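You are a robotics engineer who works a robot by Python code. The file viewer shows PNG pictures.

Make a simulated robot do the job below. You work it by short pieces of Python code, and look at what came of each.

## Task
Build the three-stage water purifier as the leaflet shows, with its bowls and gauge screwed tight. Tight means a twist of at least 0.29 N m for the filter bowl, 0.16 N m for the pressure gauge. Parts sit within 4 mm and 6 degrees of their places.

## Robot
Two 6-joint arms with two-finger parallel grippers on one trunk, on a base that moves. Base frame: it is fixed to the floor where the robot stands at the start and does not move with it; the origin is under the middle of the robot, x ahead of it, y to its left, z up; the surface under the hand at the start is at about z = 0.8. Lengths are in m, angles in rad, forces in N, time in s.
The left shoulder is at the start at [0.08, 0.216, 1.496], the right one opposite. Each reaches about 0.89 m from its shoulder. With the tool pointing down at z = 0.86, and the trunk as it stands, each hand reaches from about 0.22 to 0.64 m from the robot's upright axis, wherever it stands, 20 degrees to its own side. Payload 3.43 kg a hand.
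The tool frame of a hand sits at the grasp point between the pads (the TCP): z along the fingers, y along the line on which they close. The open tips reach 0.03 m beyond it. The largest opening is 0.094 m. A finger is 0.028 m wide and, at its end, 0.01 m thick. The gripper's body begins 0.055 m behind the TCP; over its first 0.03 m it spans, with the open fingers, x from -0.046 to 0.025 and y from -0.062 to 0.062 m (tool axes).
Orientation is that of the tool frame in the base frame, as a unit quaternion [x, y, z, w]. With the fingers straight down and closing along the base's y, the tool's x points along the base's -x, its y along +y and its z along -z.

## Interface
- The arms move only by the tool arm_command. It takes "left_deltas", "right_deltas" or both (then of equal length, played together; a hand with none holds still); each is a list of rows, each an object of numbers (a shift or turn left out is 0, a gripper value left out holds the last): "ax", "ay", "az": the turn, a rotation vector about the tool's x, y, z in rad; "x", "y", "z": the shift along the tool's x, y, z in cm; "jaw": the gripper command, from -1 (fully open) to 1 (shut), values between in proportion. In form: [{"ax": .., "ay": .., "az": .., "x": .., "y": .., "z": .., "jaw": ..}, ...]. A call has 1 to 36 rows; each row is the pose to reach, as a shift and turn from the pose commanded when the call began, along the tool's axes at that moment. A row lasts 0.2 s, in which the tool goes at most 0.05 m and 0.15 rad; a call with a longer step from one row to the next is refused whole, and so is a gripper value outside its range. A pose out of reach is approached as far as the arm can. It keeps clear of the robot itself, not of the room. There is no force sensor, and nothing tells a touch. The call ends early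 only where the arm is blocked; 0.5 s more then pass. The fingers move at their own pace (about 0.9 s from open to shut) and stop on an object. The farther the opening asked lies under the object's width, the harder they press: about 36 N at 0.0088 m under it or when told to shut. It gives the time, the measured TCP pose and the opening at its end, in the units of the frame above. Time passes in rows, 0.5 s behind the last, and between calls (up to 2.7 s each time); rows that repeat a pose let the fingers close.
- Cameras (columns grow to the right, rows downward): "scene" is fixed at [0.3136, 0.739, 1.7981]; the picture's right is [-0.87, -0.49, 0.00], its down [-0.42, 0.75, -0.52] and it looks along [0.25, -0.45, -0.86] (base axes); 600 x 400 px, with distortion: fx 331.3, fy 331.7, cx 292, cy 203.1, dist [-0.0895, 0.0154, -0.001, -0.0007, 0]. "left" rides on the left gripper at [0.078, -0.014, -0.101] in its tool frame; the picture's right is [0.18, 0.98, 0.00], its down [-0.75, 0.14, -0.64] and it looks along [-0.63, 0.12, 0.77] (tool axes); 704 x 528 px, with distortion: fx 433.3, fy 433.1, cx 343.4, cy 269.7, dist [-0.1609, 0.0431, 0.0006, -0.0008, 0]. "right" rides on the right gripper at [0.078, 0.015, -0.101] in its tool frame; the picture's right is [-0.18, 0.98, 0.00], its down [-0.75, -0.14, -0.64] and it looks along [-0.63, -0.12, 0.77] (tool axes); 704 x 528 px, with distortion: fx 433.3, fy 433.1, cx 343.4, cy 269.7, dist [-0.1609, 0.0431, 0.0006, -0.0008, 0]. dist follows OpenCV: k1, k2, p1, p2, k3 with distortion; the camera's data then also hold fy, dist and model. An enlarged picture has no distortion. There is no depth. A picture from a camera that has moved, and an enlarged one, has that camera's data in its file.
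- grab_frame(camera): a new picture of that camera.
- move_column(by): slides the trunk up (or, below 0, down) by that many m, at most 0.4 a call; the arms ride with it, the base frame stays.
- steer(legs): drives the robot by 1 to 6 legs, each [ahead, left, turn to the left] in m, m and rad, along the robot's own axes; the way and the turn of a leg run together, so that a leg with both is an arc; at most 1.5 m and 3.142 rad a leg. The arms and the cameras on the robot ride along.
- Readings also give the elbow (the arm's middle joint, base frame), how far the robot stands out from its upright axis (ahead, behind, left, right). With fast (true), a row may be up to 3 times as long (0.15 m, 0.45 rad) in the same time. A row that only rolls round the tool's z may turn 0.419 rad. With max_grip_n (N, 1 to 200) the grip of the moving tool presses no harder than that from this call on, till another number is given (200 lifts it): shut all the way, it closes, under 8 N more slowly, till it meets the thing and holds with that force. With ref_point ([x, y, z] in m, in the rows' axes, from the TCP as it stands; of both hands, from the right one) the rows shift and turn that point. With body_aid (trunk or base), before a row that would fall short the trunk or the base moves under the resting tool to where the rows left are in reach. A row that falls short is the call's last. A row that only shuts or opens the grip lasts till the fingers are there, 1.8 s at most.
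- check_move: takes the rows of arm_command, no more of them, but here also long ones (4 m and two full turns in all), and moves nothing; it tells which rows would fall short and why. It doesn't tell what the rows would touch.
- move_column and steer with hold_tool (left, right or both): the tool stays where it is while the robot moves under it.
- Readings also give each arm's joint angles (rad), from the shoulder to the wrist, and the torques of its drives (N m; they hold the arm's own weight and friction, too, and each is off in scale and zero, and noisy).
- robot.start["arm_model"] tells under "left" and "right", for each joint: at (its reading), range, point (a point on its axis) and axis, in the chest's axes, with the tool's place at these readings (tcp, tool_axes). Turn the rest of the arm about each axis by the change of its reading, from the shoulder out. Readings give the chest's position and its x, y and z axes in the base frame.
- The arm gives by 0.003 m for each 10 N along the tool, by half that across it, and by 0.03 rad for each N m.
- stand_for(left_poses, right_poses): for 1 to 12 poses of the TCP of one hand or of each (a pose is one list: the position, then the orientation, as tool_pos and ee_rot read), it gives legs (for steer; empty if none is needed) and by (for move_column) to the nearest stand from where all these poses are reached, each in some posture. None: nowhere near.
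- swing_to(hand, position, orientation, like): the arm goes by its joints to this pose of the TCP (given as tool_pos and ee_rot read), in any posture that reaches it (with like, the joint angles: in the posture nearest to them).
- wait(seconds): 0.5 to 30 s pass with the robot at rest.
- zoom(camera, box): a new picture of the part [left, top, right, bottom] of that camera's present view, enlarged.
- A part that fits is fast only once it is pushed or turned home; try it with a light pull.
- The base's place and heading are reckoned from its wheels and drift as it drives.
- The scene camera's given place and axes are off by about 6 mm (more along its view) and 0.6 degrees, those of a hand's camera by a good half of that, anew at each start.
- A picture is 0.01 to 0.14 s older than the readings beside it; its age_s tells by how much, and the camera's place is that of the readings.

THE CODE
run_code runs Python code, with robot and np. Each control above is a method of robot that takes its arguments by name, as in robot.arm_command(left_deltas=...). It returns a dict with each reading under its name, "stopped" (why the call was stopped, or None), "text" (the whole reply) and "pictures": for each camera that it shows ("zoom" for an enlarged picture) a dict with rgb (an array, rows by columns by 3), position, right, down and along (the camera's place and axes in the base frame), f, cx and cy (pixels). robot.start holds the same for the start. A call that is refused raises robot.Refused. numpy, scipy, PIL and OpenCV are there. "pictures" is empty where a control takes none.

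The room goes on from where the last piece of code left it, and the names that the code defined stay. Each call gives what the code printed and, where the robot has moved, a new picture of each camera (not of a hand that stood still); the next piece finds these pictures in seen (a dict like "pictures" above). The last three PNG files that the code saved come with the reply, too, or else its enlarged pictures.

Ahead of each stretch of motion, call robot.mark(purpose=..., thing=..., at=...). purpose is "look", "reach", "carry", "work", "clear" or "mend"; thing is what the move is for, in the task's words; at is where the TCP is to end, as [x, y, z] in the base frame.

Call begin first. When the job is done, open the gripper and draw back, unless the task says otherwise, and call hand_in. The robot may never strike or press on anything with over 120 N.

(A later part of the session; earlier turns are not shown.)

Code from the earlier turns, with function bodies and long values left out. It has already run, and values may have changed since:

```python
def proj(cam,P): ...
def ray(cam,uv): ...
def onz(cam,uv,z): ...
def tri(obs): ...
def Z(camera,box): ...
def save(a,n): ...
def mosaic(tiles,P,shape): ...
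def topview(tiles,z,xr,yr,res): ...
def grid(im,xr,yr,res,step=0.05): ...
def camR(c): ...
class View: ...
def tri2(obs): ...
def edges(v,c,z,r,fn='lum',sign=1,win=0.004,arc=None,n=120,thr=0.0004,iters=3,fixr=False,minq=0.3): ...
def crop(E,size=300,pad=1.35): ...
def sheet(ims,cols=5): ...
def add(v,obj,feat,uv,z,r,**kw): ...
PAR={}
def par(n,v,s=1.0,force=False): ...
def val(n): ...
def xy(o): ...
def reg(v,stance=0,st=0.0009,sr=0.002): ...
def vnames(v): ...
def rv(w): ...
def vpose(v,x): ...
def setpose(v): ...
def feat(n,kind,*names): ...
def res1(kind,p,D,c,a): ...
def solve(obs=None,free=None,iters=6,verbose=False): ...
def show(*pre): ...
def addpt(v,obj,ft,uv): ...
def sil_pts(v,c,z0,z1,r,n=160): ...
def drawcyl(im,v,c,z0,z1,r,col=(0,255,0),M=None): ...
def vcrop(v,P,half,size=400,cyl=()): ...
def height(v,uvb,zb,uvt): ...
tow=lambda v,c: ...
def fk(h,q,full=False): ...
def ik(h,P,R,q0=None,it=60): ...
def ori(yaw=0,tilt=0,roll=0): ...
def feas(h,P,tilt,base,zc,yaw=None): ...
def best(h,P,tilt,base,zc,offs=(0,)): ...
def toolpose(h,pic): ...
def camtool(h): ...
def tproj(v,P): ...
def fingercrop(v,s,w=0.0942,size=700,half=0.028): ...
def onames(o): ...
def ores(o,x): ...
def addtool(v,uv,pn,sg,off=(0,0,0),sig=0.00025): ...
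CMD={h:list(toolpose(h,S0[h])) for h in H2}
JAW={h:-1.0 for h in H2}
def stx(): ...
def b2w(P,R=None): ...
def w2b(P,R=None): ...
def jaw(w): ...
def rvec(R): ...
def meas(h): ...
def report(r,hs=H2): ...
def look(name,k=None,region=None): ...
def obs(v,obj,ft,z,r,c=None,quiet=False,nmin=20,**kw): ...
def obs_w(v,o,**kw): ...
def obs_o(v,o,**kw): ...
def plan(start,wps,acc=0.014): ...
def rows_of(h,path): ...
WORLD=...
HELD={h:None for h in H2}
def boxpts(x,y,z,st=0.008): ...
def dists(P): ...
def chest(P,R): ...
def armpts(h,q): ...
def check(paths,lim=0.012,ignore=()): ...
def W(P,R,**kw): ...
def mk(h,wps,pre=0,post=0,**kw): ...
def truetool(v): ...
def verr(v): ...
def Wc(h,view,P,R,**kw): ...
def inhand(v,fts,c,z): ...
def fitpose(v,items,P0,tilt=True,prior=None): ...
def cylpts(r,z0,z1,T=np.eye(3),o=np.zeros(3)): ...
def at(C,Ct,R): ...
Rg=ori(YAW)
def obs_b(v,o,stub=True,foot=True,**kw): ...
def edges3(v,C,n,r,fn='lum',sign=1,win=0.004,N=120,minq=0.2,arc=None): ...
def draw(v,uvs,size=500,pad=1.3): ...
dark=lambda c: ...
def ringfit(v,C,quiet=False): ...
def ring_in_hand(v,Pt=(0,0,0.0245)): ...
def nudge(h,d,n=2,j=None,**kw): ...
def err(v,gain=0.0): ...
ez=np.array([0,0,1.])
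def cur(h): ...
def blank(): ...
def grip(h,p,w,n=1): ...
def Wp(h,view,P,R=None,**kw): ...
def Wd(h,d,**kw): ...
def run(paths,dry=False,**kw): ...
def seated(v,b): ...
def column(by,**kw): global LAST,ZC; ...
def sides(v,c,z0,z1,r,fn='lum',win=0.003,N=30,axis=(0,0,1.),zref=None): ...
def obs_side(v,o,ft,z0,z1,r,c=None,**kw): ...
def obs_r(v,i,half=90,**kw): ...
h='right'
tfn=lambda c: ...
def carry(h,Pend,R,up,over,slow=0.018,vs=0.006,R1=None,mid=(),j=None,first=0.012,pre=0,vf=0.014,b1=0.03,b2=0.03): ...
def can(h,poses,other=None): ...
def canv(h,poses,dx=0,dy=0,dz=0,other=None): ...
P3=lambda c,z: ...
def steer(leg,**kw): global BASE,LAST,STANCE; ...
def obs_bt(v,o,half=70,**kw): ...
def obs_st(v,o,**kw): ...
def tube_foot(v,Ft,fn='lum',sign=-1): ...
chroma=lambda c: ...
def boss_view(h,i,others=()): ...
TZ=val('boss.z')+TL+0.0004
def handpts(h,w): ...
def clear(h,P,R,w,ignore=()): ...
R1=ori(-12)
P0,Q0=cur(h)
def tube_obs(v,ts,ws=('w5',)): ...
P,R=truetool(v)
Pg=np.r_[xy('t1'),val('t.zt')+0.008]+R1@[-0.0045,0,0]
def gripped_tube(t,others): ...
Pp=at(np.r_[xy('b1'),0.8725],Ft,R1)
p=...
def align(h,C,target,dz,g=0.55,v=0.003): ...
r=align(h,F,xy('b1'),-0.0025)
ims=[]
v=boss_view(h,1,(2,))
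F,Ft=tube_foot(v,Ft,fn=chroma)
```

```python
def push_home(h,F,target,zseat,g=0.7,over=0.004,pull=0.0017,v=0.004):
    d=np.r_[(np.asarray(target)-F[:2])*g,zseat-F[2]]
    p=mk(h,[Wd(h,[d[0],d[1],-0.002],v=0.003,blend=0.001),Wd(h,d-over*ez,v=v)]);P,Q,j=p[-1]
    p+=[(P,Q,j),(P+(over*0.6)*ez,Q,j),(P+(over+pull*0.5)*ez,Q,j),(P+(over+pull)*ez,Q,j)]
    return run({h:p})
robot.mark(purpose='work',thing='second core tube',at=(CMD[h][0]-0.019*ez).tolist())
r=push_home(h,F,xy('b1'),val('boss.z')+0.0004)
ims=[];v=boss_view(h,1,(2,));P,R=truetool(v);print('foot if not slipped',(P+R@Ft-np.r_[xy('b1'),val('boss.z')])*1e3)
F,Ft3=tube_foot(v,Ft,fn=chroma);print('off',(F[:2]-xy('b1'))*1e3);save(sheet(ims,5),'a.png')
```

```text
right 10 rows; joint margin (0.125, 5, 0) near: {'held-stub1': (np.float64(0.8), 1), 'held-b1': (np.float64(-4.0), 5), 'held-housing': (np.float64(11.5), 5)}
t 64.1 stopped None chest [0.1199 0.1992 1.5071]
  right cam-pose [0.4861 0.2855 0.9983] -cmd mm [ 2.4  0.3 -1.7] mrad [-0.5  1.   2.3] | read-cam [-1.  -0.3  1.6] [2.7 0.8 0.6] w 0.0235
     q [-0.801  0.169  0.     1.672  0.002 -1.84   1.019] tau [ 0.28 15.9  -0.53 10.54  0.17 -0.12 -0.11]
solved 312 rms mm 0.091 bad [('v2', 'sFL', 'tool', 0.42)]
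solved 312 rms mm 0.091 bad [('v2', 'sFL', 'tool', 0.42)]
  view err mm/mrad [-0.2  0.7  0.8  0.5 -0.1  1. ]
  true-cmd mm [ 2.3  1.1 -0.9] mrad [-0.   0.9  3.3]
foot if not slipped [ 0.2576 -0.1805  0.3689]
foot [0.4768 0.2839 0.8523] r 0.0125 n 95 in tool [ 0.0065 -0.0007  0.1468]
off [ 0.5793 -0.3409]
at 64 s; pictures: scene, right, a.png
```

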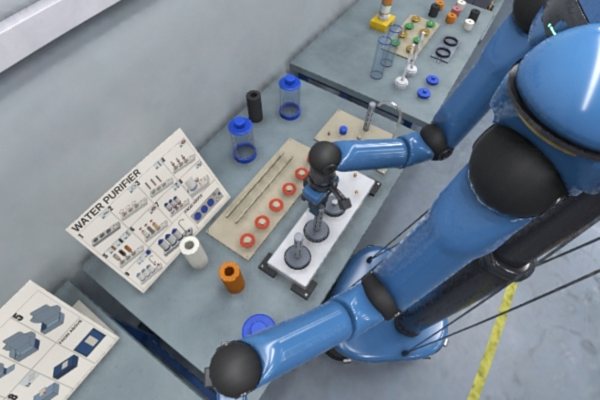

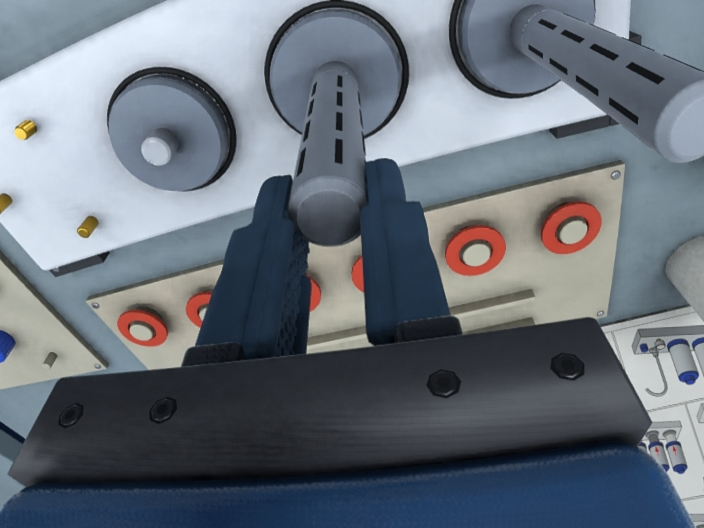

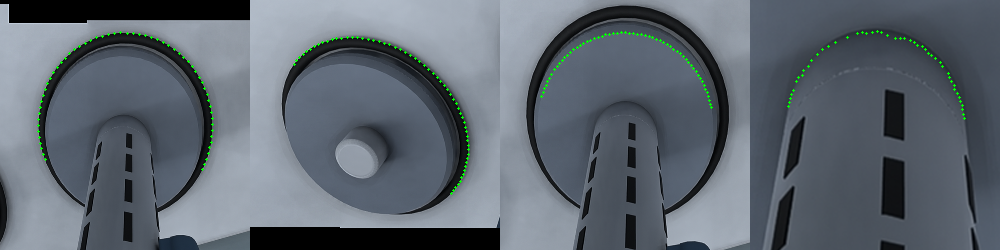

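```python
vB1=v;WORLD['tube1']=(*xy('b1'),0.0125,0.8,TZ)
robot.mark(purpose='clear',thing='second core tube',at=(CMD[h][0]+[0,0,0.03]).tolist())
r=run({h:[(CMD[h][0]+[0,0,-0.0012],CMD[h][1],jaw(0.042))]*2},quiet=True);HELD[h]=None
R2=ori(-70);Pg=np.r_[xy('t2'),val('t.zt')-0.001];P0,Q0=cur(h)
p={h:mk(h,[W(np.r_[P0[:2],1.032],Q0,blend=0.012),W([0.555,-0.13,1.015],ori(-60),blend=0.08),W(Pg+0.06*ez,R2,blend=0.015),W(Pg+0.04*ez,R2,v=0.007)])}
robot.mark(purpose='reach',thing='third core tube',at=w2b(Pg).tolist())
r=run(p);v=look(h);ims=[]
tube_obs(v,('t2',),());solve();verr(v);err(v)
P,R=truetool(v);print('tube top in tool',R.T@(np.r_[xy('t2'),val('t.zt')]-P));save(sheet(ims,5),'a.png')
```

```text
right 19 rows; joint margin (0.048, 5, 4) near: {'finger-tube1': (np.float64(7.5), 0)}
t 69.3 stopped None chest [0.119 0.199 1.508]
  right cam-pose [ 0.5154 -0.2327  0.9847] -cmd mm [0.3 0.3 1.7] mrad [-1.4 -3.7 -0.6] | read-cam [-0.7 -0.4  0. ] [ 0.8 -0.7  1.9] w 0.0425
     q [ 0.62   0.075  0.     1.744  0.002 -1.815  0.613] tau [-0.31 11.55 -0.27  8.38  0.11  0.09  0.  ]
  right t2 tbot d mm [-0.3 -0.1] r 0.0125 n 120 rms 0.05
  right t2 tflat d mm [-0.6  0.2] r 0.0091 n 104 rms 0.16
solved 318 rms mm 0.093 bad [('v2', 'sFL', 'tool', 0.42)]
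  view err mm/mrad [ 0.4  0.6  0.4 -2.3  1.5  0.2]
  true-cmd mm [0.6 0.7 2.3] mrad [-3.7 -2.2 -0.4]
tube top in tool [-0.0002 -0.0011  0.0412]
at 69 s; pictures: scene, right, a.png
```

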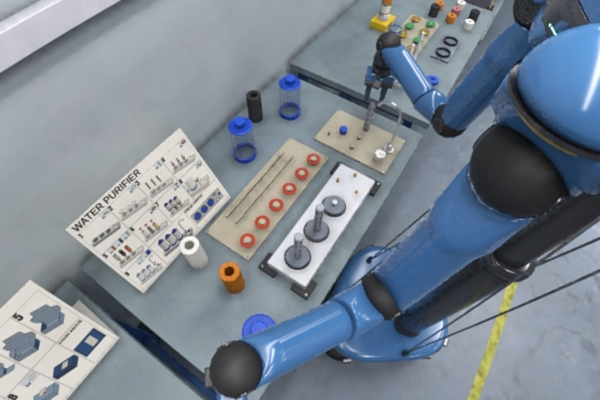

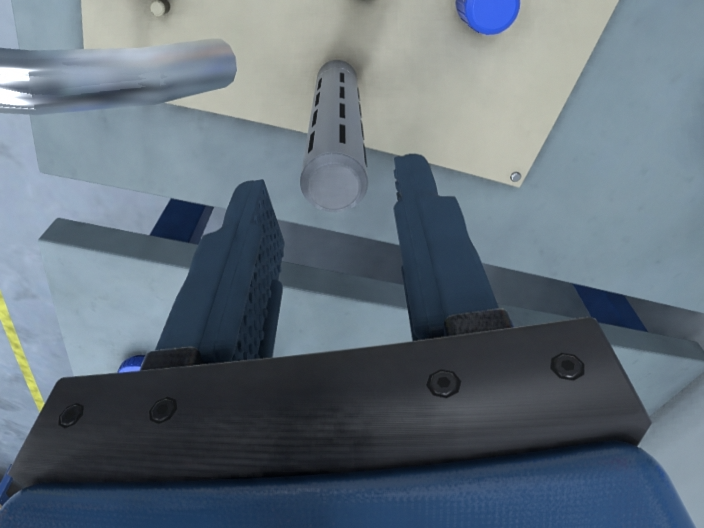

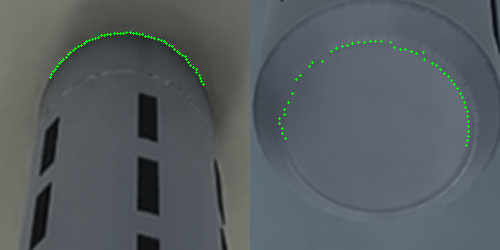

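```python
vT2=v;err(v,0.5);del WORLD['t2']
Pg=np.r_[xy('t2'),val('t.zt')-0.001];dd=Pg-truetool(v)[0];dd[:2]*=0.7
r=run({h:grip(h,mk(h,[Wd(h,dd,v=0.011)]),0.014)})
ims=[];v=look(h,2,(176,0,528,264));obs(v,'t2','tbot',val('brd.z'),0.0125,sign=0,arc=(tow(v,xy('t2')),60),win=0.003,fn=tfn);solve();err(v)
P,R=truetool(v);Ft=R.T@(np.r_[xy('t2'),val('brd.z')]-P);print('foot in tool',Ft)
assert 0.022<r['right_gripper_width']<0.026
HELD[h]=dict(w=0.024,pts=cylpts(0.0125,-0.137,0,o=Ft))
R3=ori(-30);Pp=at(np.r_[xy('b2'),0.8725],Ft,R3)
WZ=(val('w.z0')+val('w.z1'))/2;Pw=np.r_[xy('w0'),WZ+0.0255]
p={h:carry(h,Pp,R3,1.0,1.026,first=0.012,vf=0.01,slow=0.012,vs=0.005,b2=0.012,mid=[W([0.56,-0.19,1.015],R2,blend=0.04),W([0.545,-0.05,1.024],ori(-55),blend=0.08)]),
   'left':mk('left',[W([0.60,0.55,1.03],ori(10,3),blend=0.1,jaw=jaw(0.064)),W(Pw+0.10*ez,Rg,blend=0.05),W(Pw+0.034*ez,Rg),W(Pw+0.017*ez,Rg,v=0.006)])}
robot.mark(purpose='carry',thing='third core tube',at=w2b(Pp-0.021*ez).tolist())
r=run(p);ims=[];v=boss_view(h,2);F,Ft=tube_foot(v,Ft,fn=chroma);print('off',(F[:2]-xy('b2'))*1e3)
vl=look('left');obs_w(vl,'w0');obs_w(vl,'w1');solve();err(vl);P,R=truetool(vl);print('washer in tool',R.T@(np.r_[xy('w0'),WZ]-P));save(sheet(ims,5),'a.png')
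```

```text
true-cmd mm [0.6 0.7 2.3] mrad [-3.7 -2.2 -0.4]
  right 6 rows; joint margin (0.219, 5, 0) near: {}
t 71.2 stopped None chest [0.119  0.1992 1.508 ]
  right cam-pose [ 0.515  -0.2342  0.9416] -cmd mm [ 0.3 -1.  -0.3] mrad [-0.4 -1.4  0.2] | read-cam [ 0.  -0.5 -0. ] [ 2.8 -0.3  1.4] w 0.0238
     q [ 0.623  0.068  0.     1.618  0.002 -1.684  0.609] tau [ 0.22 12.08 -0.4   8.75  0.14 -0.01 -0.05]
  right t2 tbot d mm [ 0.3 -0.5] r 0.0125 n 120 rms 0.04
solved 324 rms mm 0.092 bad [('v2', 'sFL', 'tool', 0.42)]
  true-cmd mm [ 0.1 -0.7 -0.4] mrad [-0.1 -1.2  0.1]
foot in tool [0.0011 0.     0.1347]
  left 18 rows; joint margin (0.125, 5, 5) near: {'finger-w0': (np.float64(9.6), 17)}
  right 18 rows; joint margin (0.044, 5, 12) near: {'held-table': (np.float64(9.4), 0), 'held-stub2': (np.float64(5.4), 17)}
t 75.3 stopped None chest [0.1189 0.1993 1.508 ]
  right cam-pose [0.4717 0.1772 1.0084] -cmd mm [1.6 0.3 1.2] mrad [ 4.7 -0.2 -2.1] | read-cam [0.5 0.8 0.2] [-0.3  1.1  1.6] w 0.0238
     q [-0.602 -0.047  0.     1.958  0.005 -1.906  1.141] tau [ 0.24  9.15 -0.22  8.99  0.21 -0.13 -0.11]
  left cam-pose [0.6606 0.417  0.8646] -cmd mm [ 0.3 -0.2  2. ] mrad [ 0.8 -0.9  3.8] | read-cam [-0.1  0.9 -0.2] [ 1.2  0.8 -0.4] w 0.064
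     q [-0.007  0.367  0.     0.958 -0.002 -1.325 -0.084] tau [ 0.9  16.7   0.19  5.66 -0.12  0.03 -0.05]
solved 330 rms mm 0.092 bad [('v2', 'sFL', 'tool', 0.42)]
solved 330 rms mm 0.092 bad [('v2', 'sFL', 'tool', 0.42)]
  view err mm/mrad [ 0.6  0.6  0.1  0.6 -0.9  0.3]
  true-cmd mm [2.3 1.  1.3] mrad [ 5.3 -1.2 -1.7]
foot [0.4687 0.1764 0.8738] r 0.0125 n 89 in tool [ 0.0014 -0.0001  0.1347]
off [2.2031 1.7514]
  left w0 wout d mm [ 0.8 -0.8] r 0.0257 n 119 rms 0.22
  left w1 wout d mm [ 0.5 -1.7] r 0.0260 n 86 rms 0.19
solved 336 rms mm 0.092 bad [('v2', 'sFL', 'tool', 0.42)]
  true-cmd mm [0.5 0.4 0.8] mrad [ 1.5 -0.3  4.8]
washer in tool [ 0.0006 -0.0007  0.0433]
at 75 s; pictures: scene, right, left, a.png
```

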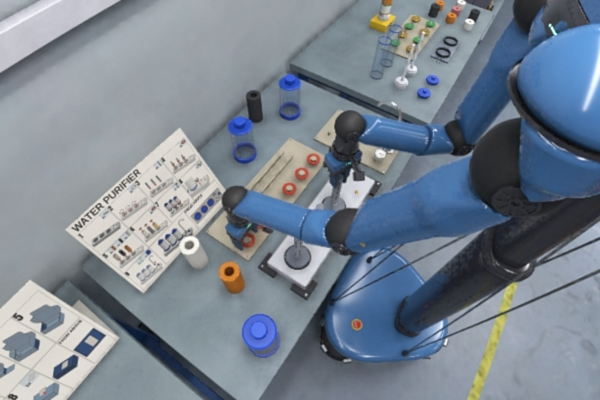

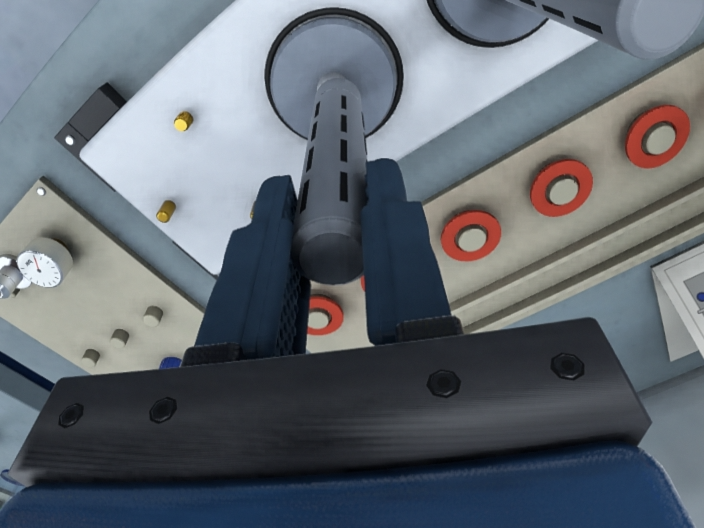

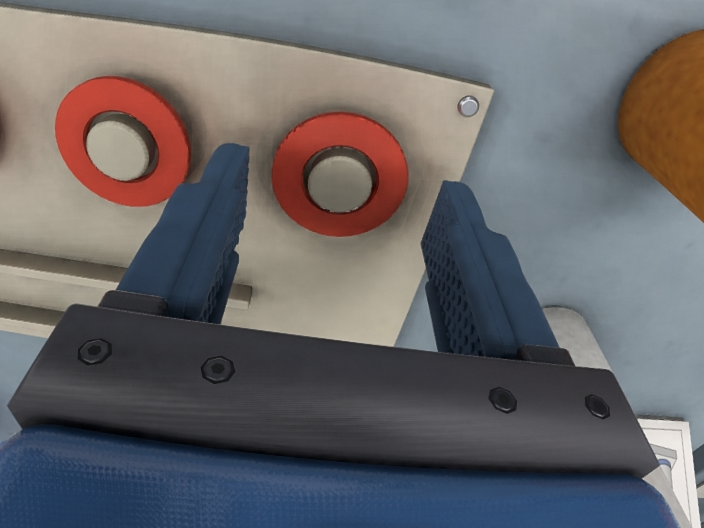

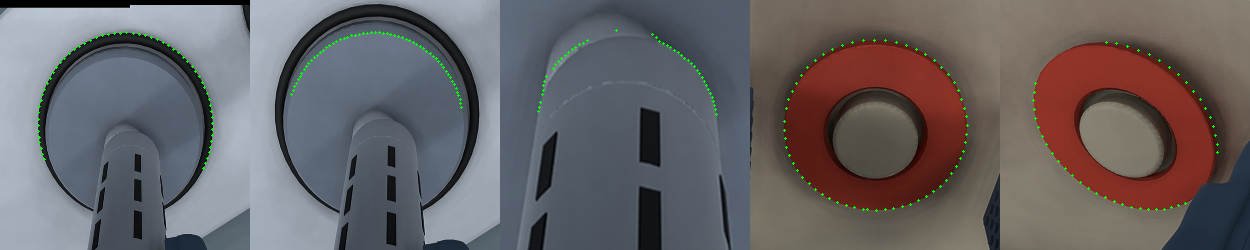

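```python
vB2b=v;r=align(h,F,xy('b2'),-0.0028,g=0.8)
ims=[];v=boss_view(h,2);F,Ft=tube_foot(v,Ft,fn=chroma);off=F[:2]-xy('b2');print('off',off*1e3)
if np.linalg.norm(off)<0.0013:
    robot.mark(purpose='work',thing='third core tube',at=(CMD[h][0]-0.019*ez).tolist())
    r=push_home(h,F,xy('b2'),val('boss.z')+0.0004)
    v=boss_view(h,2);P,R=truetool(v);print('foot if not slipped',(P+R@Ft-np.r_[xy('b2'),val('boss.z')])*1e3)
    F,Ft3=tube_foot(v,Ft,fn=chroma);print('off',(F[:2]-xy('b2'))*1e3)
save(sheet(ims,6),'a.png')
```

```text
solved 342 rms mm 0.092 bad [('v2', 'sFL', 'tool', 0.42)]
solved 342 rms mm 0.091 bad [('v2', 'sFL', 'tool', 0.42)]
  view err mm/mrad [ 0.2  0.8  0.   0.8 -0.4  0.3]
  true-cmd mm [1.9 0.6 0.7] mrad [ 5.6 -0.5 -2.1]
foot [0.4667 0.1748 0.8704] r 0.0125 n 95 in tool [0.0013 0.     0.1347]
off [0.1565 0.2209]
  right 10 rows; joint margin (0.123, 5, 0) near: {'held-stub2': (np.float64(1.1), 2), 'held-b2': (np.float64(-3.6), 5), 'held-housing': (np.float64(11.9), 5)}
t 78.1 stopped None chest [0.119  0.2008 1.5055]
  right cam-pose [0.4699 0.176  0.988 ] -cmd mm [ 1.6  0.7 -0.3] mrad [ 1.4 -0.5 -1.3] | read-cam [-0.4  0.5  0.5] [-1.9 -1.4  0.8] w 0.0238
     q [-0.606 -0.066  0.     1.913  0.002 -1.845  1.143] tau [ 0.66  9.22 -0.36  9.46 -0.34 -0.62 -0.1 ]
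solved 348 rms mm 0.091 bad [('v2', 'sFL', 'tool', 0.43)]
solved 348 rms mm 0.091 bad [('v2', 'sFL', 'tool', 0.43)]
  view err mm/mrad [-0.1  0.7  0.2  0.7 -0.1  0.2]
  true-cmd mm [ 1.5  1.5 -0.1] mrad [ 2.1 -0.6 -1.1]
foot if not slipped [-0.243   0.5834  1.2428]
foot [0.4668 0.1743 0.8535] r 0.0125 n 74 in tool [ 0.0004 -0.0004  0.1347]
off [ 0.2645 -0.2255]
at 78 s; pictures: scene, right, a.png
```

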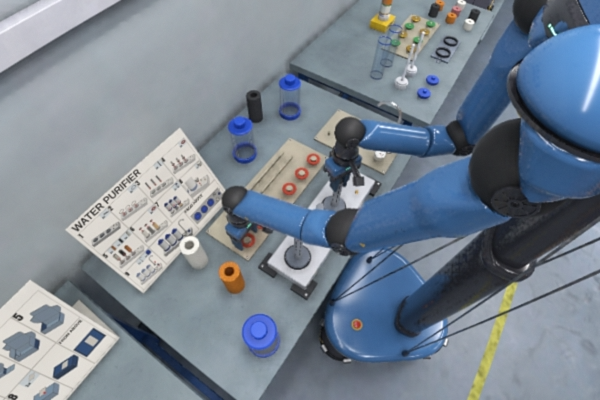

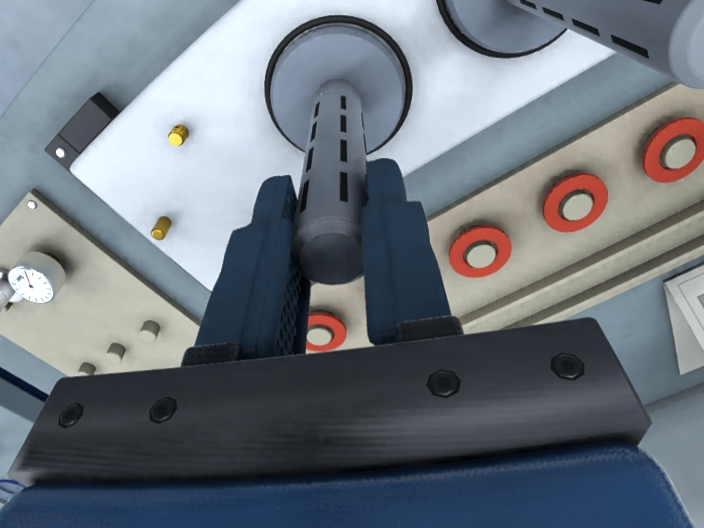

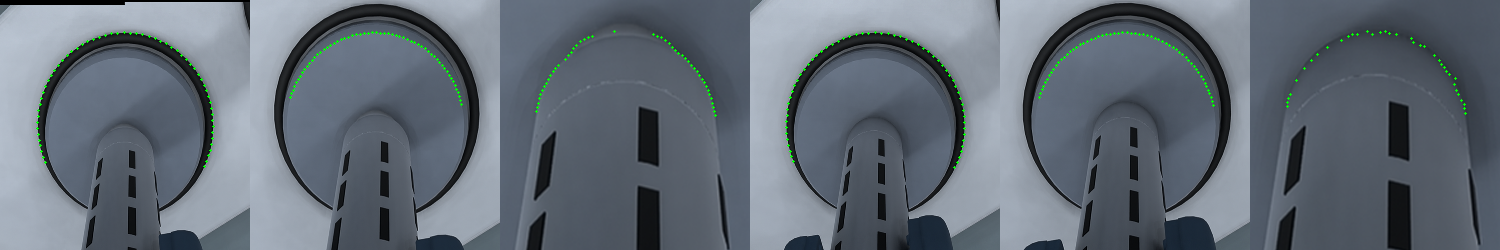

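```python
P0,Q0=CMD[h];j=JAW[h]
r=run({h:[(P0+[0,0,dz],Q0,j) for dz in(-0.003,-0.006,-0.006,-0.002,0.0005,0.0016)]})
ims=[];v=boss_view(h,2);P,R=truetool(v);print('foot if not slipped',(P+R@Ft-np.r_[xy('b2'),val('boss.z')])*1e3)
F,Ft3=tube_foot(v,Ft,fn=chroma);blank()
```

```text
right 6 rows; joint margin (0.159, 5, 5) near: {'held-b2': (np.float64(-3.9), 1), 'held-stub2': (np.float64(1.1), 0), 'held-housing': (np.float64(11.6), 1)}
t 79.7 stopped None chest [0.1193 0.2007 1.5055]
  right cam-pose [0.4702 0.1756 0.9879] -cmd mm [ 1.9  0.3 -1.9] mrad [ 1.3  0.4 -0.8] | read-cam [-0.4  0.5  0.6] [-1.3 -0.4  0.4] w 0.0238
     q [-0.606 -0.066  0.     1.913  0.002 -1.847  1.141] tau [ 0.94 11.52 -0.23 10.39 -0.57 -0.44 -0.05]
solved 354 rms mm 0.091 bad [('v2', 'sFL', 'tool', 0.43)]
solved 354 rms mm 0.091 bad [('v2', 'sFL', 'tool', 0.43)]
  view err mm/mrad [-0.2  1.   0.3  0.9  0.1  0.2]
  true-cmd mm [ 1.7  1.4 -1.7] mrad [ 2.2  0.5 -0.6]
foot if not slipped [-0.2137  0.5525  1.1874]
foot [0.466  0.1743 0.8535] r 0.0125 n 89 in tool [ 0.0012 -0.0008  0.1347]
at 80 s; pictures: scene, a.png
```

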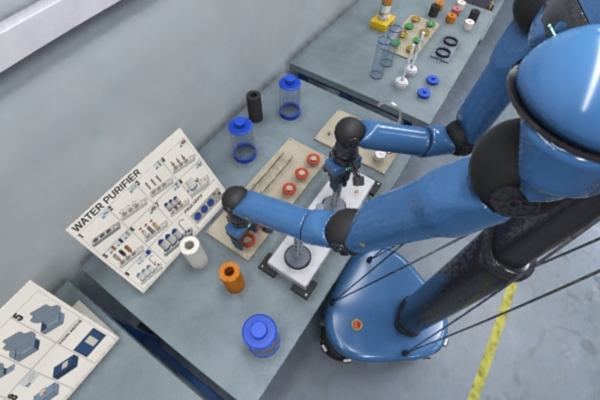

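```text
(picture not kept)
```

```python
WORLD['tube2']=(*xy('b2'),0.0125,0.8,TZ)
robot.mark(purpose='clear',thing='third core tube',at=(CMD[h][0]+[0,0,0.04]).tolist())
r=run({h:[(CMD[h][0]+[0,0,-0.002],CMD[h][1],jaw(0.064))]*2},quiet=True);HELD[h]=None
CMD[h][0]=CMD[h][0]+[0.0012,0.0005,0.0005]
WZ=(val('w.z0')+val('w.z1'))/2;Pw=np.r_[xy('w5'),WZ+0.0255];P0,Q0=cur(h)
def to_washer(h,o,R,lift=1.028,pre=0,j=jaw(0.064),out=0.07):
    P0,Q0=cur(h);Pw=np.r_[xy(o),WZ+0.0255];u=(Pw-P0)*[1,1,0];u/=np.linalg.norm(u)
    return mk(h,[W(np.r_[P0[:2],lift],Q0,blend=0.012,jaw=j),W(np.r_[(P0+u*out)[:2],lift],Q0,blend=0.03),W(Pw+0.11*ez,R,blend=0.05),W(Pw+0.034*ez,R),W(Pw+0.017*ez,R,v=0.006)],pre=pre)
def down_grip(h,v,o,w=0.044):
    d=np.r_[xy(o),WZ+0.0255]-truetool(v)[0];d[:2]*=0.7;WORLD.pop(o,None);return grip(h,mk(h,[Wd(h,d,v=0.007)]),w)
robot.mark(purpose='reach',thing='lower washers',at=w2b(Pw).tolist())
p={'right':to_washer('right','w5',Rg),'left':down_grip('left',vl,'w0')}
r=run(p)
vl=look('left');ims=[];obs_w(vl,'w1');vr=look('right');obs_w(vr,'w5');obs_w(vr,'w4');solve();err(vl);err(vr)
P,R=truetool(vr);print('washer in right tool',R.T@(np.r_[xy('w5'),WZ]-P));save(vl.im,'a.png')
```

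```text
left 14 rows; joint margin (0.49, 3, 2) near: {'finger-w1': (np.float64(8.5), 2), 'finger-table': (np.float64(8.9), 2)}
  right 14 rows; joint margin (0.04, 5, 2) near: {'finger-w5': (np.float64(9.6), 13)}
t 83.8 stopped None chest [0.119  0.1998 1.5066]
  right cam-pose [0.6241 0.0175 0.8612] -cmd mm [-2.2 -0.9 -1.6] mrad [ 1.9  3.9 -5.5] | read-cam [ 1.7 -0.3  0.8] [ 2.2 -0.1  0.9] w 0.0639
     q [-0.063  0.236  0.     1.145  0.003 -1.384  0.164] tau [-0.26 15.34 -0.45  8.13  0.08  0.06 -0.01]
  left cam-pose [0.6606 0.4171 0.8492] -cmd mm [0.9 0.3 4.2] mrad [ 2.  -0.5  5.4] | read-cam [-0.   0.  -0.1] [-0.   0.4 -2. ] w 0.049
     q [-0.01   0.393  0.     0.864 -0.002 -1.258 -0.08 ] tau [ 0.77 16.66  0.07  5.76 -0.1   0.06 -0.08]
  left w1 wout d mm [ 1.1 -0.2] r 0.0259 n 84 rms 0.19
  right w5 wout d mm [-0.9  0.9] r 0.0254 n 114 rms 0.22
  right w4 wout d mm [-1.1  1. ] r 0.0258 n 84 rms 0.19
solved 366 rms mm 0.090 bad [('v2', 'sFL', 'tool', 0.43)]
  true-cmd mm [ 0.8 -0.5  3.1] mrad [ 1.9 -0.1  5.2]
  true-cmd mm [-1.1 -1.6 -1.4] mrad [ 1.3  3.5 -6.3]
washer in right tool [-0.0009  0.0019  0.0411]
at 84 s; pictures: scene, right, left, a.png
```

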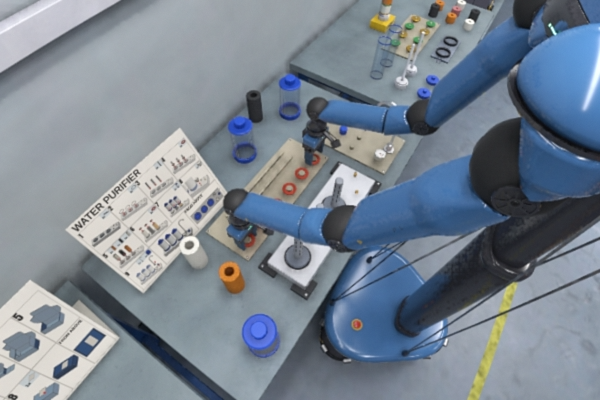

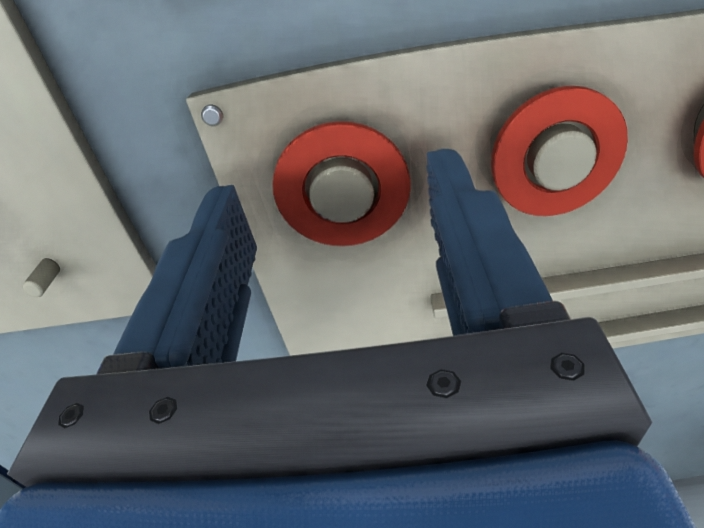

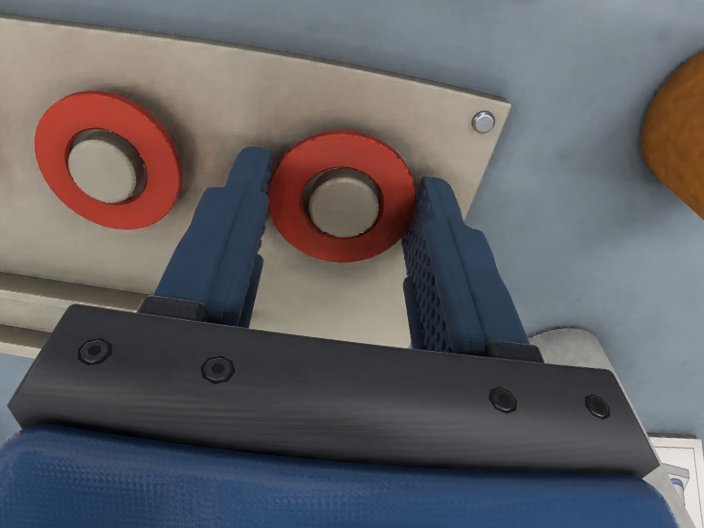

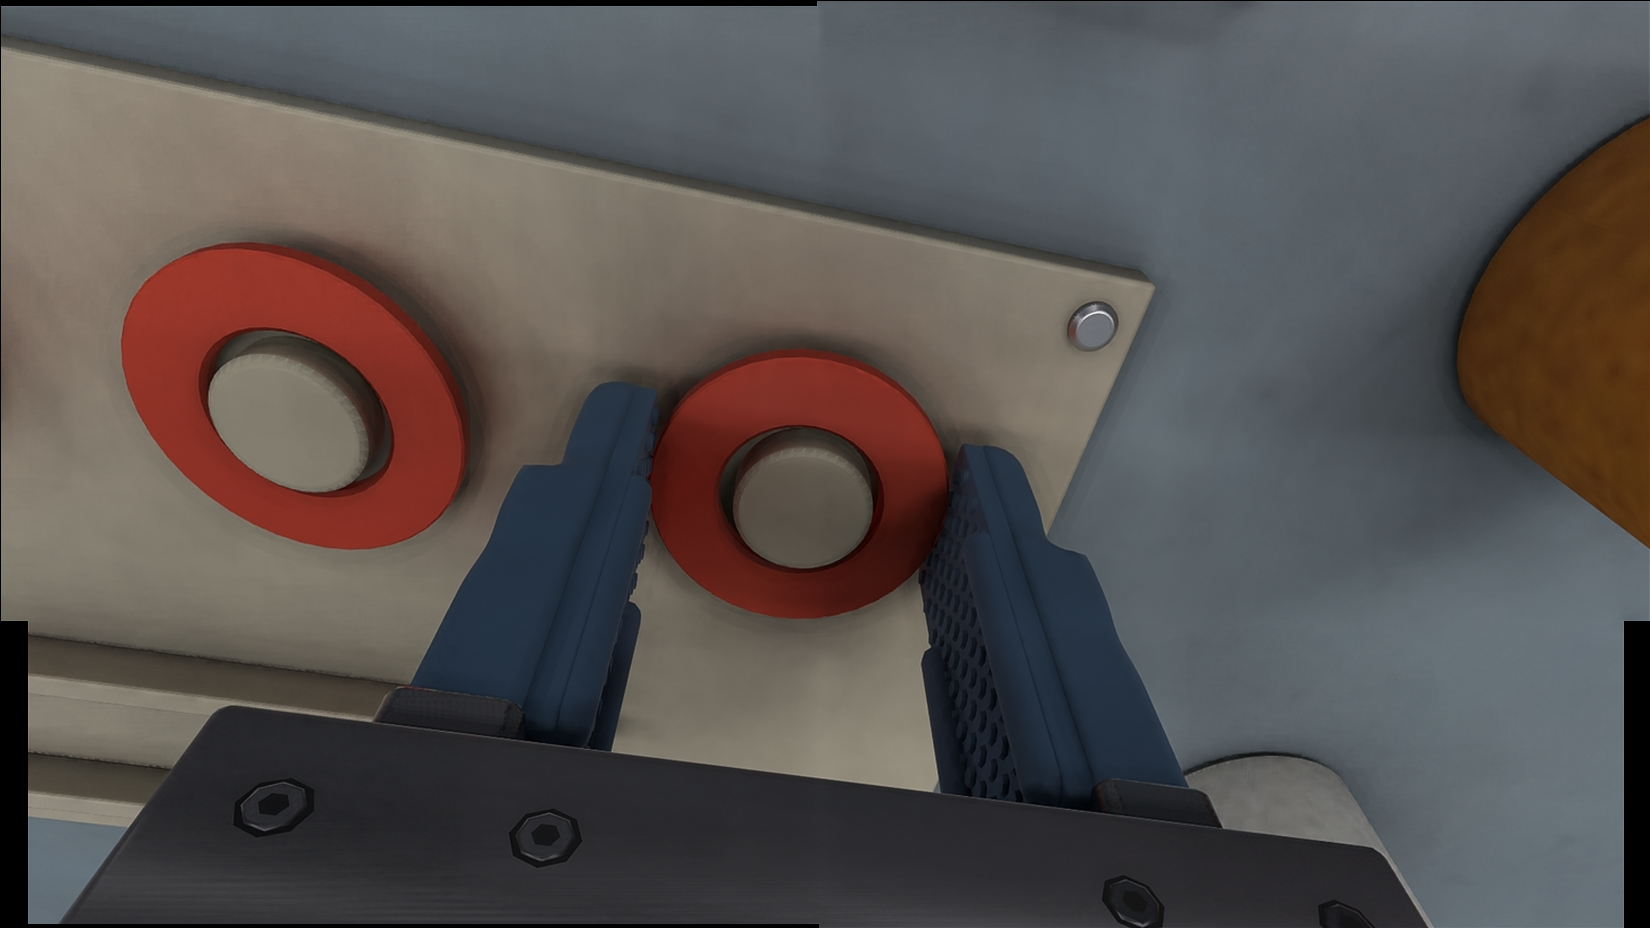

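```python
_res1=res1
def res1(kind,p,D,c,a):
    if kind=='hole':
        return np.maximum(_res1('circ',p,D,c,(a[0],a[2])),_res1('circ',p,D,c,(a[1],a[2])))
    return _res1(kind,p,D,c,a)
redc=lambda c:np.clip((c[...,0]-c[...,1])/(c[...,0]+25),0.22,0.55)*100
WH=0.0015;WR=0.0249;WI=0.0139
def washerfit(v,C,inner=True,tilt=True,plot=True):
    n=np.array([0,0,1.]);C=np.array(C,float)
    for win in(0.005,0.003,0.002):
        it=[('cyl',(-WH,WH,WR),edges3(v,C,n,WR+0.0004,redc,1,win,minq=0.35))]
        if inner:it.append(('hole',(-WH,WH,WI),edges3(v,C,n,WI-0.0004,redc,-1,min(win,0.003),minq=0.35)))
        C,n,sd=fitpose(v,it,C,tilt=tilt)
    Rp=rv(np.cross(ez,n));rs=[res1(k,Rp.T@(v.p-C),v.dirs(uv)@v.R.T@Rp,np.zeros(2),a) for k,a,uv in it]
    print('  res',[(round(float(np.median(x))*1e3,2),round(float(np.median(abs(x)))*1e3,2)) for x in rs])
    if plot:ims.append(draw(v,[i[2] for i in it],350))
    return C,n
def washer_in_hand(v,Ct=(0,0,0.026),**kw):
    P,R=truetool(v);C,n=washerfit(v,P+R@np.array(Ct),**kw);Ct=R.T@(C-P);print(v.name,'washer',C,'axis',n,'in tool',Ct);return C,n,Ct
ims=[];C,n,Ct=washer_in_hand(vl,(0,0,0.0275));print(washerfit(vr,np.r_[xy('w5'),WZ]),xy('w5'),WZ);print(washerfit(vl,np.r_[xy('w1'),WZ]),xy('w1'));save(sheet(ims),'a.png');show('w.')
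```

```text
res [(0.07, 0.2), (-0.11, 0.23)]
left washer [0.6586 0.4134 0.8204] axis [-0.0156 -0.026   0.9995] in tool [-0.      0.0002  0.0277]
  res [(0.07, 0.17), (-0.08, 0.18)]
(array([0.6239, 0.0154, 0.8197]), array([-0.0197,  0.0017,  0.9998])) [0.6234 0.0155] 0.8202557197535312
  res [(0.01, 0.17), (-0.1, 0.24)]
(array([0.6511, 0.3341, 0.8204]), array([-0.0025,  0.0031,  1.    ])) [0.651  0.3341]
w.z0=0.8188(0.6)  w.z1=0.8219(0.6)  w.r=0.0249(0.0)
at 84 s; pictures: a.png
```

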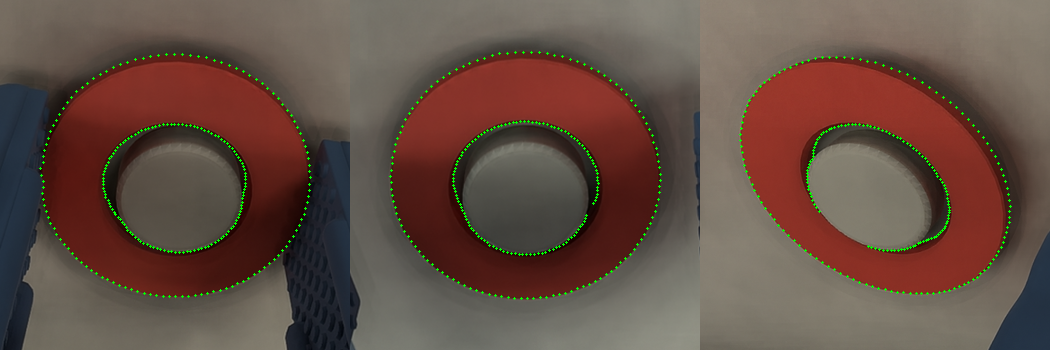

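```python
err(vl,0.4);err(vr,0.5)
def down_grip(h,v,o,w=0.044):
    d=np.r_[xy(o),WZ+0.0248]-truetool(v)[0];d[:2]*=0.7;WORLD.pop(o,None);return grip(h,mk(h,[Wd(h,d,v=0.007)]),w)
def carry_washer(h,Ct,i,R,pre=0,z=None,over=1.034):
    HELD[h]=dict(w=0.049,pts=cylpts(0.025,-0.0015,0.0015,o=Ct));Pp=at(np.r_[xy('b%d'%i),z or TZ+0.0045],Ct,R);P0,Q0=cur(h);u=(P0-Pp)*[1,1,0];u/=np.linalg.norm(u)
    return mk(h,[W(P0+0.01*ez,Q0,v=0.008,blend=0.003),W(P0+0.07*ez,Q0,blend=0.04),W(np.r_[(Pp+0.085*u)[:2],over],R,blend=0.035),W(np.r_[Pp[:2],over],R,blend=0.008,v=0.02),W(Pp,R,v=0.004)],pre=pre),Pp
pl,Pp=carry_washer('left',Ct,0,Rg)
robot.mark(purpose='carry',thing='first lower washer',at=w2b(Pp-0.08*ez).tolist())
r=run({'left':pl,'right':down_grip('right',vr,'w5')})
vl=look('left');vr=look('right');ims=[];obs_w(vr,'w4');solve();Cr,n,Ctr=washer_in_hand(vr);save(vl.im,'b.png');save(sheet(ims),'a.png')
```

```text
true-cmd mm [ 0.8 -0.5  3.1] mrad [ 1.9 -0.1  5.2]
  true-cmd mm [-1.1 -1.6 -1.4] mrad [ 1.3  3.5 -6.3]
  left 16 rows; joint margin (0.017, 5, 11) near: {'finger-tube0': (np.float64(12.0), 15)}
  right 16 rows; joint margin (0.647, 5, 0) near: {'finger-w4': (np.float64(9.1), 2), 'finger-table': (np.float64(9.7), 2)}
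t 87.3 stopped None chest [0.1189 0.1999 1.5066]
  left cam-pose [0.4881 0.3982 1.0263] -cmd mm [0.7 1.8 4.4] mrad [ 1.6 -1.1  5.7] | read-cam [-0.4 -1.5 -2.2] [ 0.4  1.  -2.3] w 0.049
     q [-0.077 -0.147  0.     2.107 -0.002 -1.96  -0.016] tau [ 1.25  6.96 -0.32  6.01 -0.21  0.08 -0.04]
  right cam-pose [0.6267 0.0198 0.8468] -cmd mm [0.3 1.  1. ] mrad [ 0.8  0.7 -3.3] | read-cam [-1.6 -0.2 -0.2] [2.7 1.4 1.9] w 0.049
     q [-0.068  0.255  0.     1.068  0.003 -1.326  0.169] tau [ 0.12 15.04 -0.66  7.9   0.11 -0.01 -0.06]
  right w4 wout d mm [2.3 1.4] r 0.0258 n 82 rms 0.19
solved 372 rms mm 0.090 bad [('v2', 'sFL', 'tool', 0.44)]
  res [(0.05, 0.23), (-0.09, 0.17)]
right washer [0.6234 0.0153 0.8203] axis [-0.031  -0.0137  0.9994] in tool [-0.0011 -0.0004  0.0261]
at 87 s; pictures: scene, right, left, b.png, a.png
```

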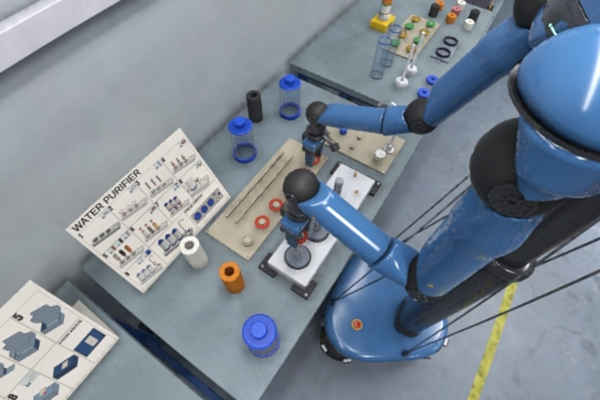

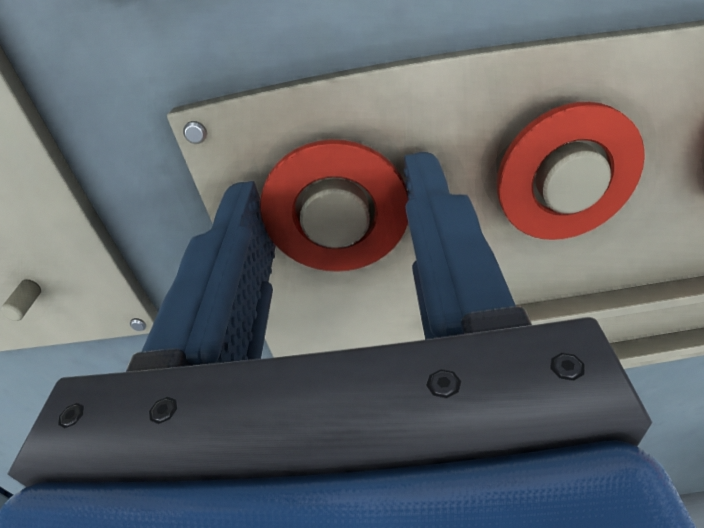

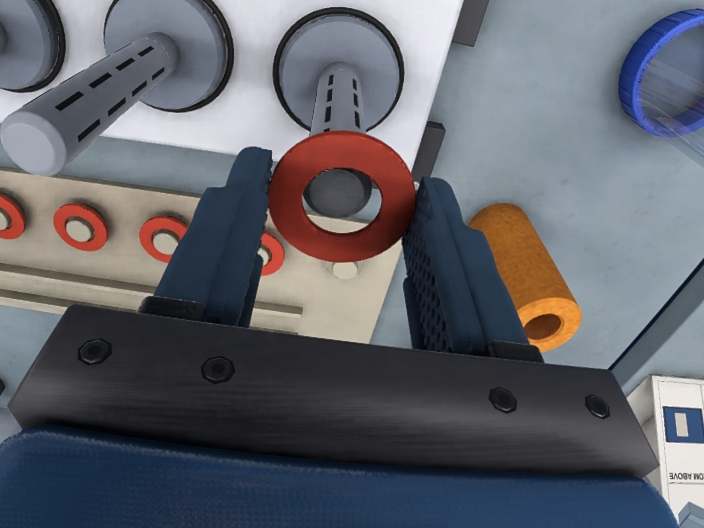

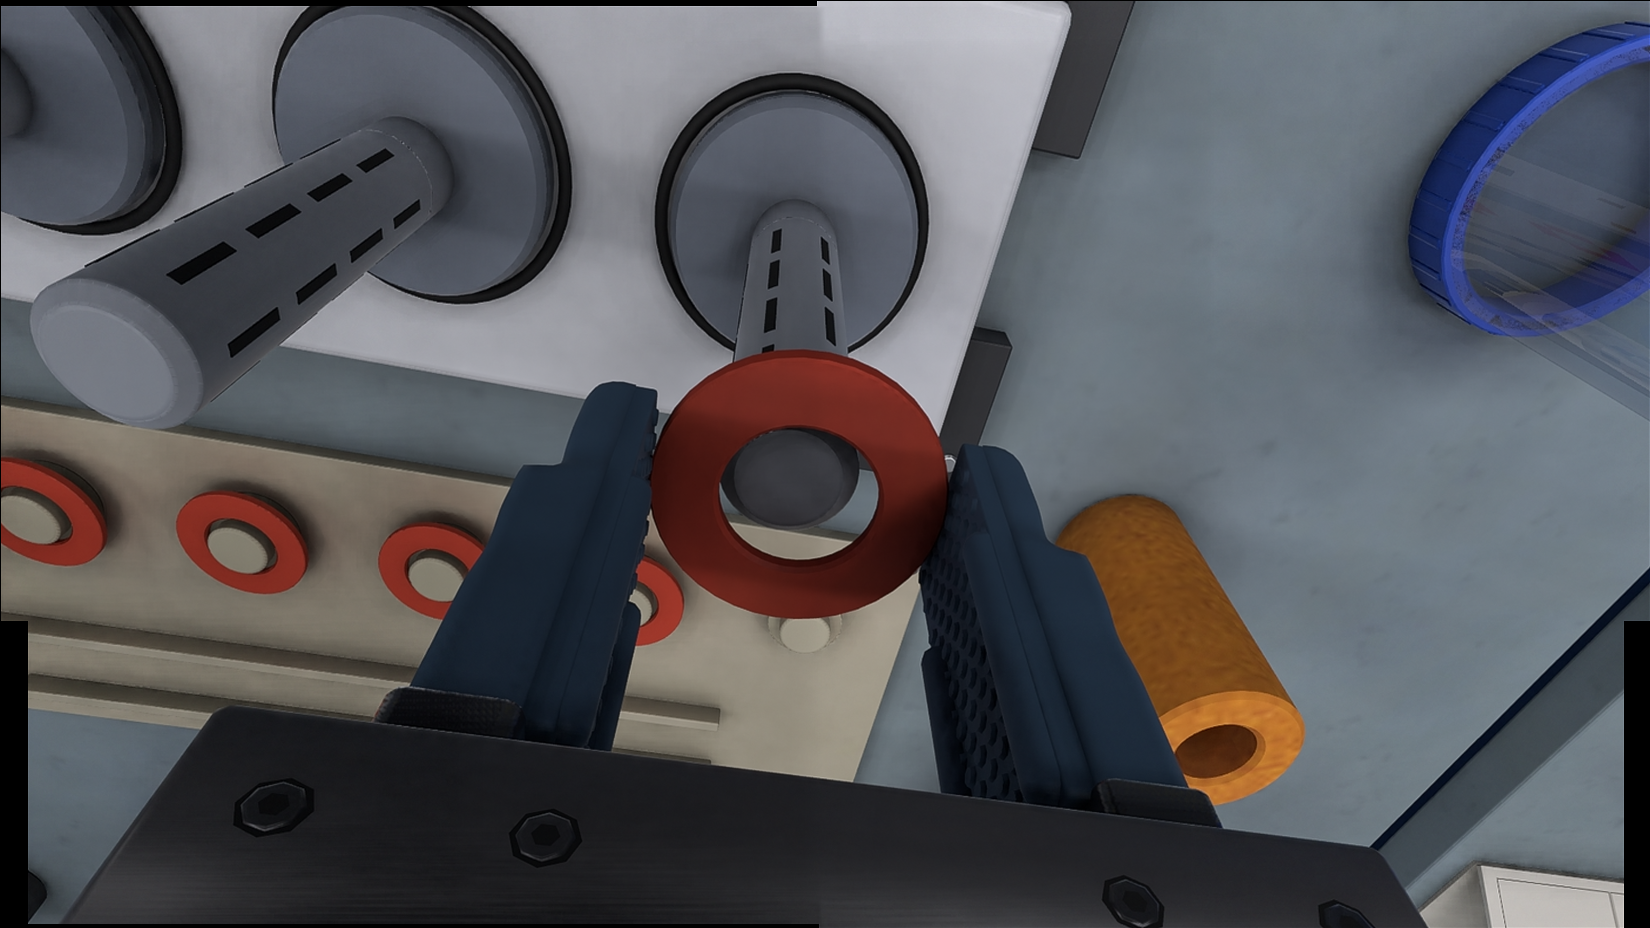

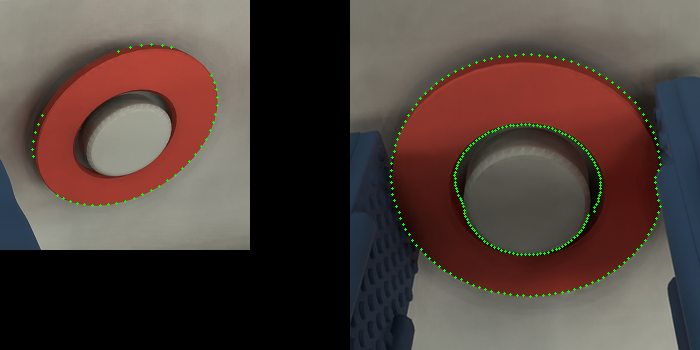

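```python
par('u.zt',TZ,0.001);par('u.z',TZ-0.0024,0.001);feat('uflat','circ','u.zt','t.rt');feat('ush','circ','u.z','t.r')
def obs_u(v,i,flat=True,half=70,**kw):
    o='u%d'%i;c=xy(o) if o+'.x' in PAR else xy('b%d'%i);t=tow(v,c)
    if o+'.x' not in PAR:par(o+'.x',c[0],0.001);par(o+'.y',c[1],0.001)
    if flat:obs(v,o,'uflat',val('u.zt'),0.0096,c=c,sign=0,arc=(t,100),win=0.0018,**kw)
    if np.degrees(np.arctan2(np.linalg.norm(v.p[:2]-c)+0.012,v.p[2]-TZ))<43:obs(v,o,'ush',val('u.z'),0.0125,c=c,sign=0,arc=(t+180,half),win=0.002,**kw)
ims=[];v=vl;obs_r(v,0,half=120,quiet=True);obs_r(v,1,quiet=True)
for o in('w3','w4'):obs_w(v,o,quiet=True)
solve();obs_bt(v,'b0');obs_u(v,1);obs_u(v,0,flat=False);solve();verr(v);err(v);show('u')
C,n,Ct=washer_in_hand(v,Ct);print('off',(C[:2]-xy('u0'))*1e3,(C[:2]-xy('b0'))*1e3,'height',C[2]-val('u.zt'));save(sheet(ims,5),'a.png')
```

```text
solved 378 rms mm 0.094 bad [('v2', 'sFL', 'tool', 0.44)]
  left b0 bosstop d mm [0.2 0.1] r 0.0351 n 120 rms 0.03
  left u1 uflat d mm [ 1.1 -1.1] r 0.0099 n 119 rms 0.10
  left u0 ush d mm [0.8 0.5] r 0.0124 n 93 rms 0.09
solved 384 rms mm 0.095 bad [('v2', 'sFL', 'tool', 0.46)]
  view err mm/mrad [-0.5  0.7 -2.  -1.9 -0.3 -2.1]
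  true-cmd mm [0.2 2.1 2.4] mrad [-0.3 -1.4  3.6]
u.zt=0.9917(0.7)  u.z=0.9873(0.8)  u1.x=0.4757(0.6)  u1.y=0.2850(0.7)  u0.x=0.4858(0.7)  u0.y=0.3937(0.5)
  res [(0.04, 0.07), (-0.09, 0.09)]
left washer [0.486  0.3956 0.9957] axis [-0.0033 -0.0094  1.    ] in tool [-0.0004  0.0002  0.0286]
off [0.2511 1.8745] [0.3583 2.2481] height 0.004094481689435714
at 87 s; pictures: a.png
```

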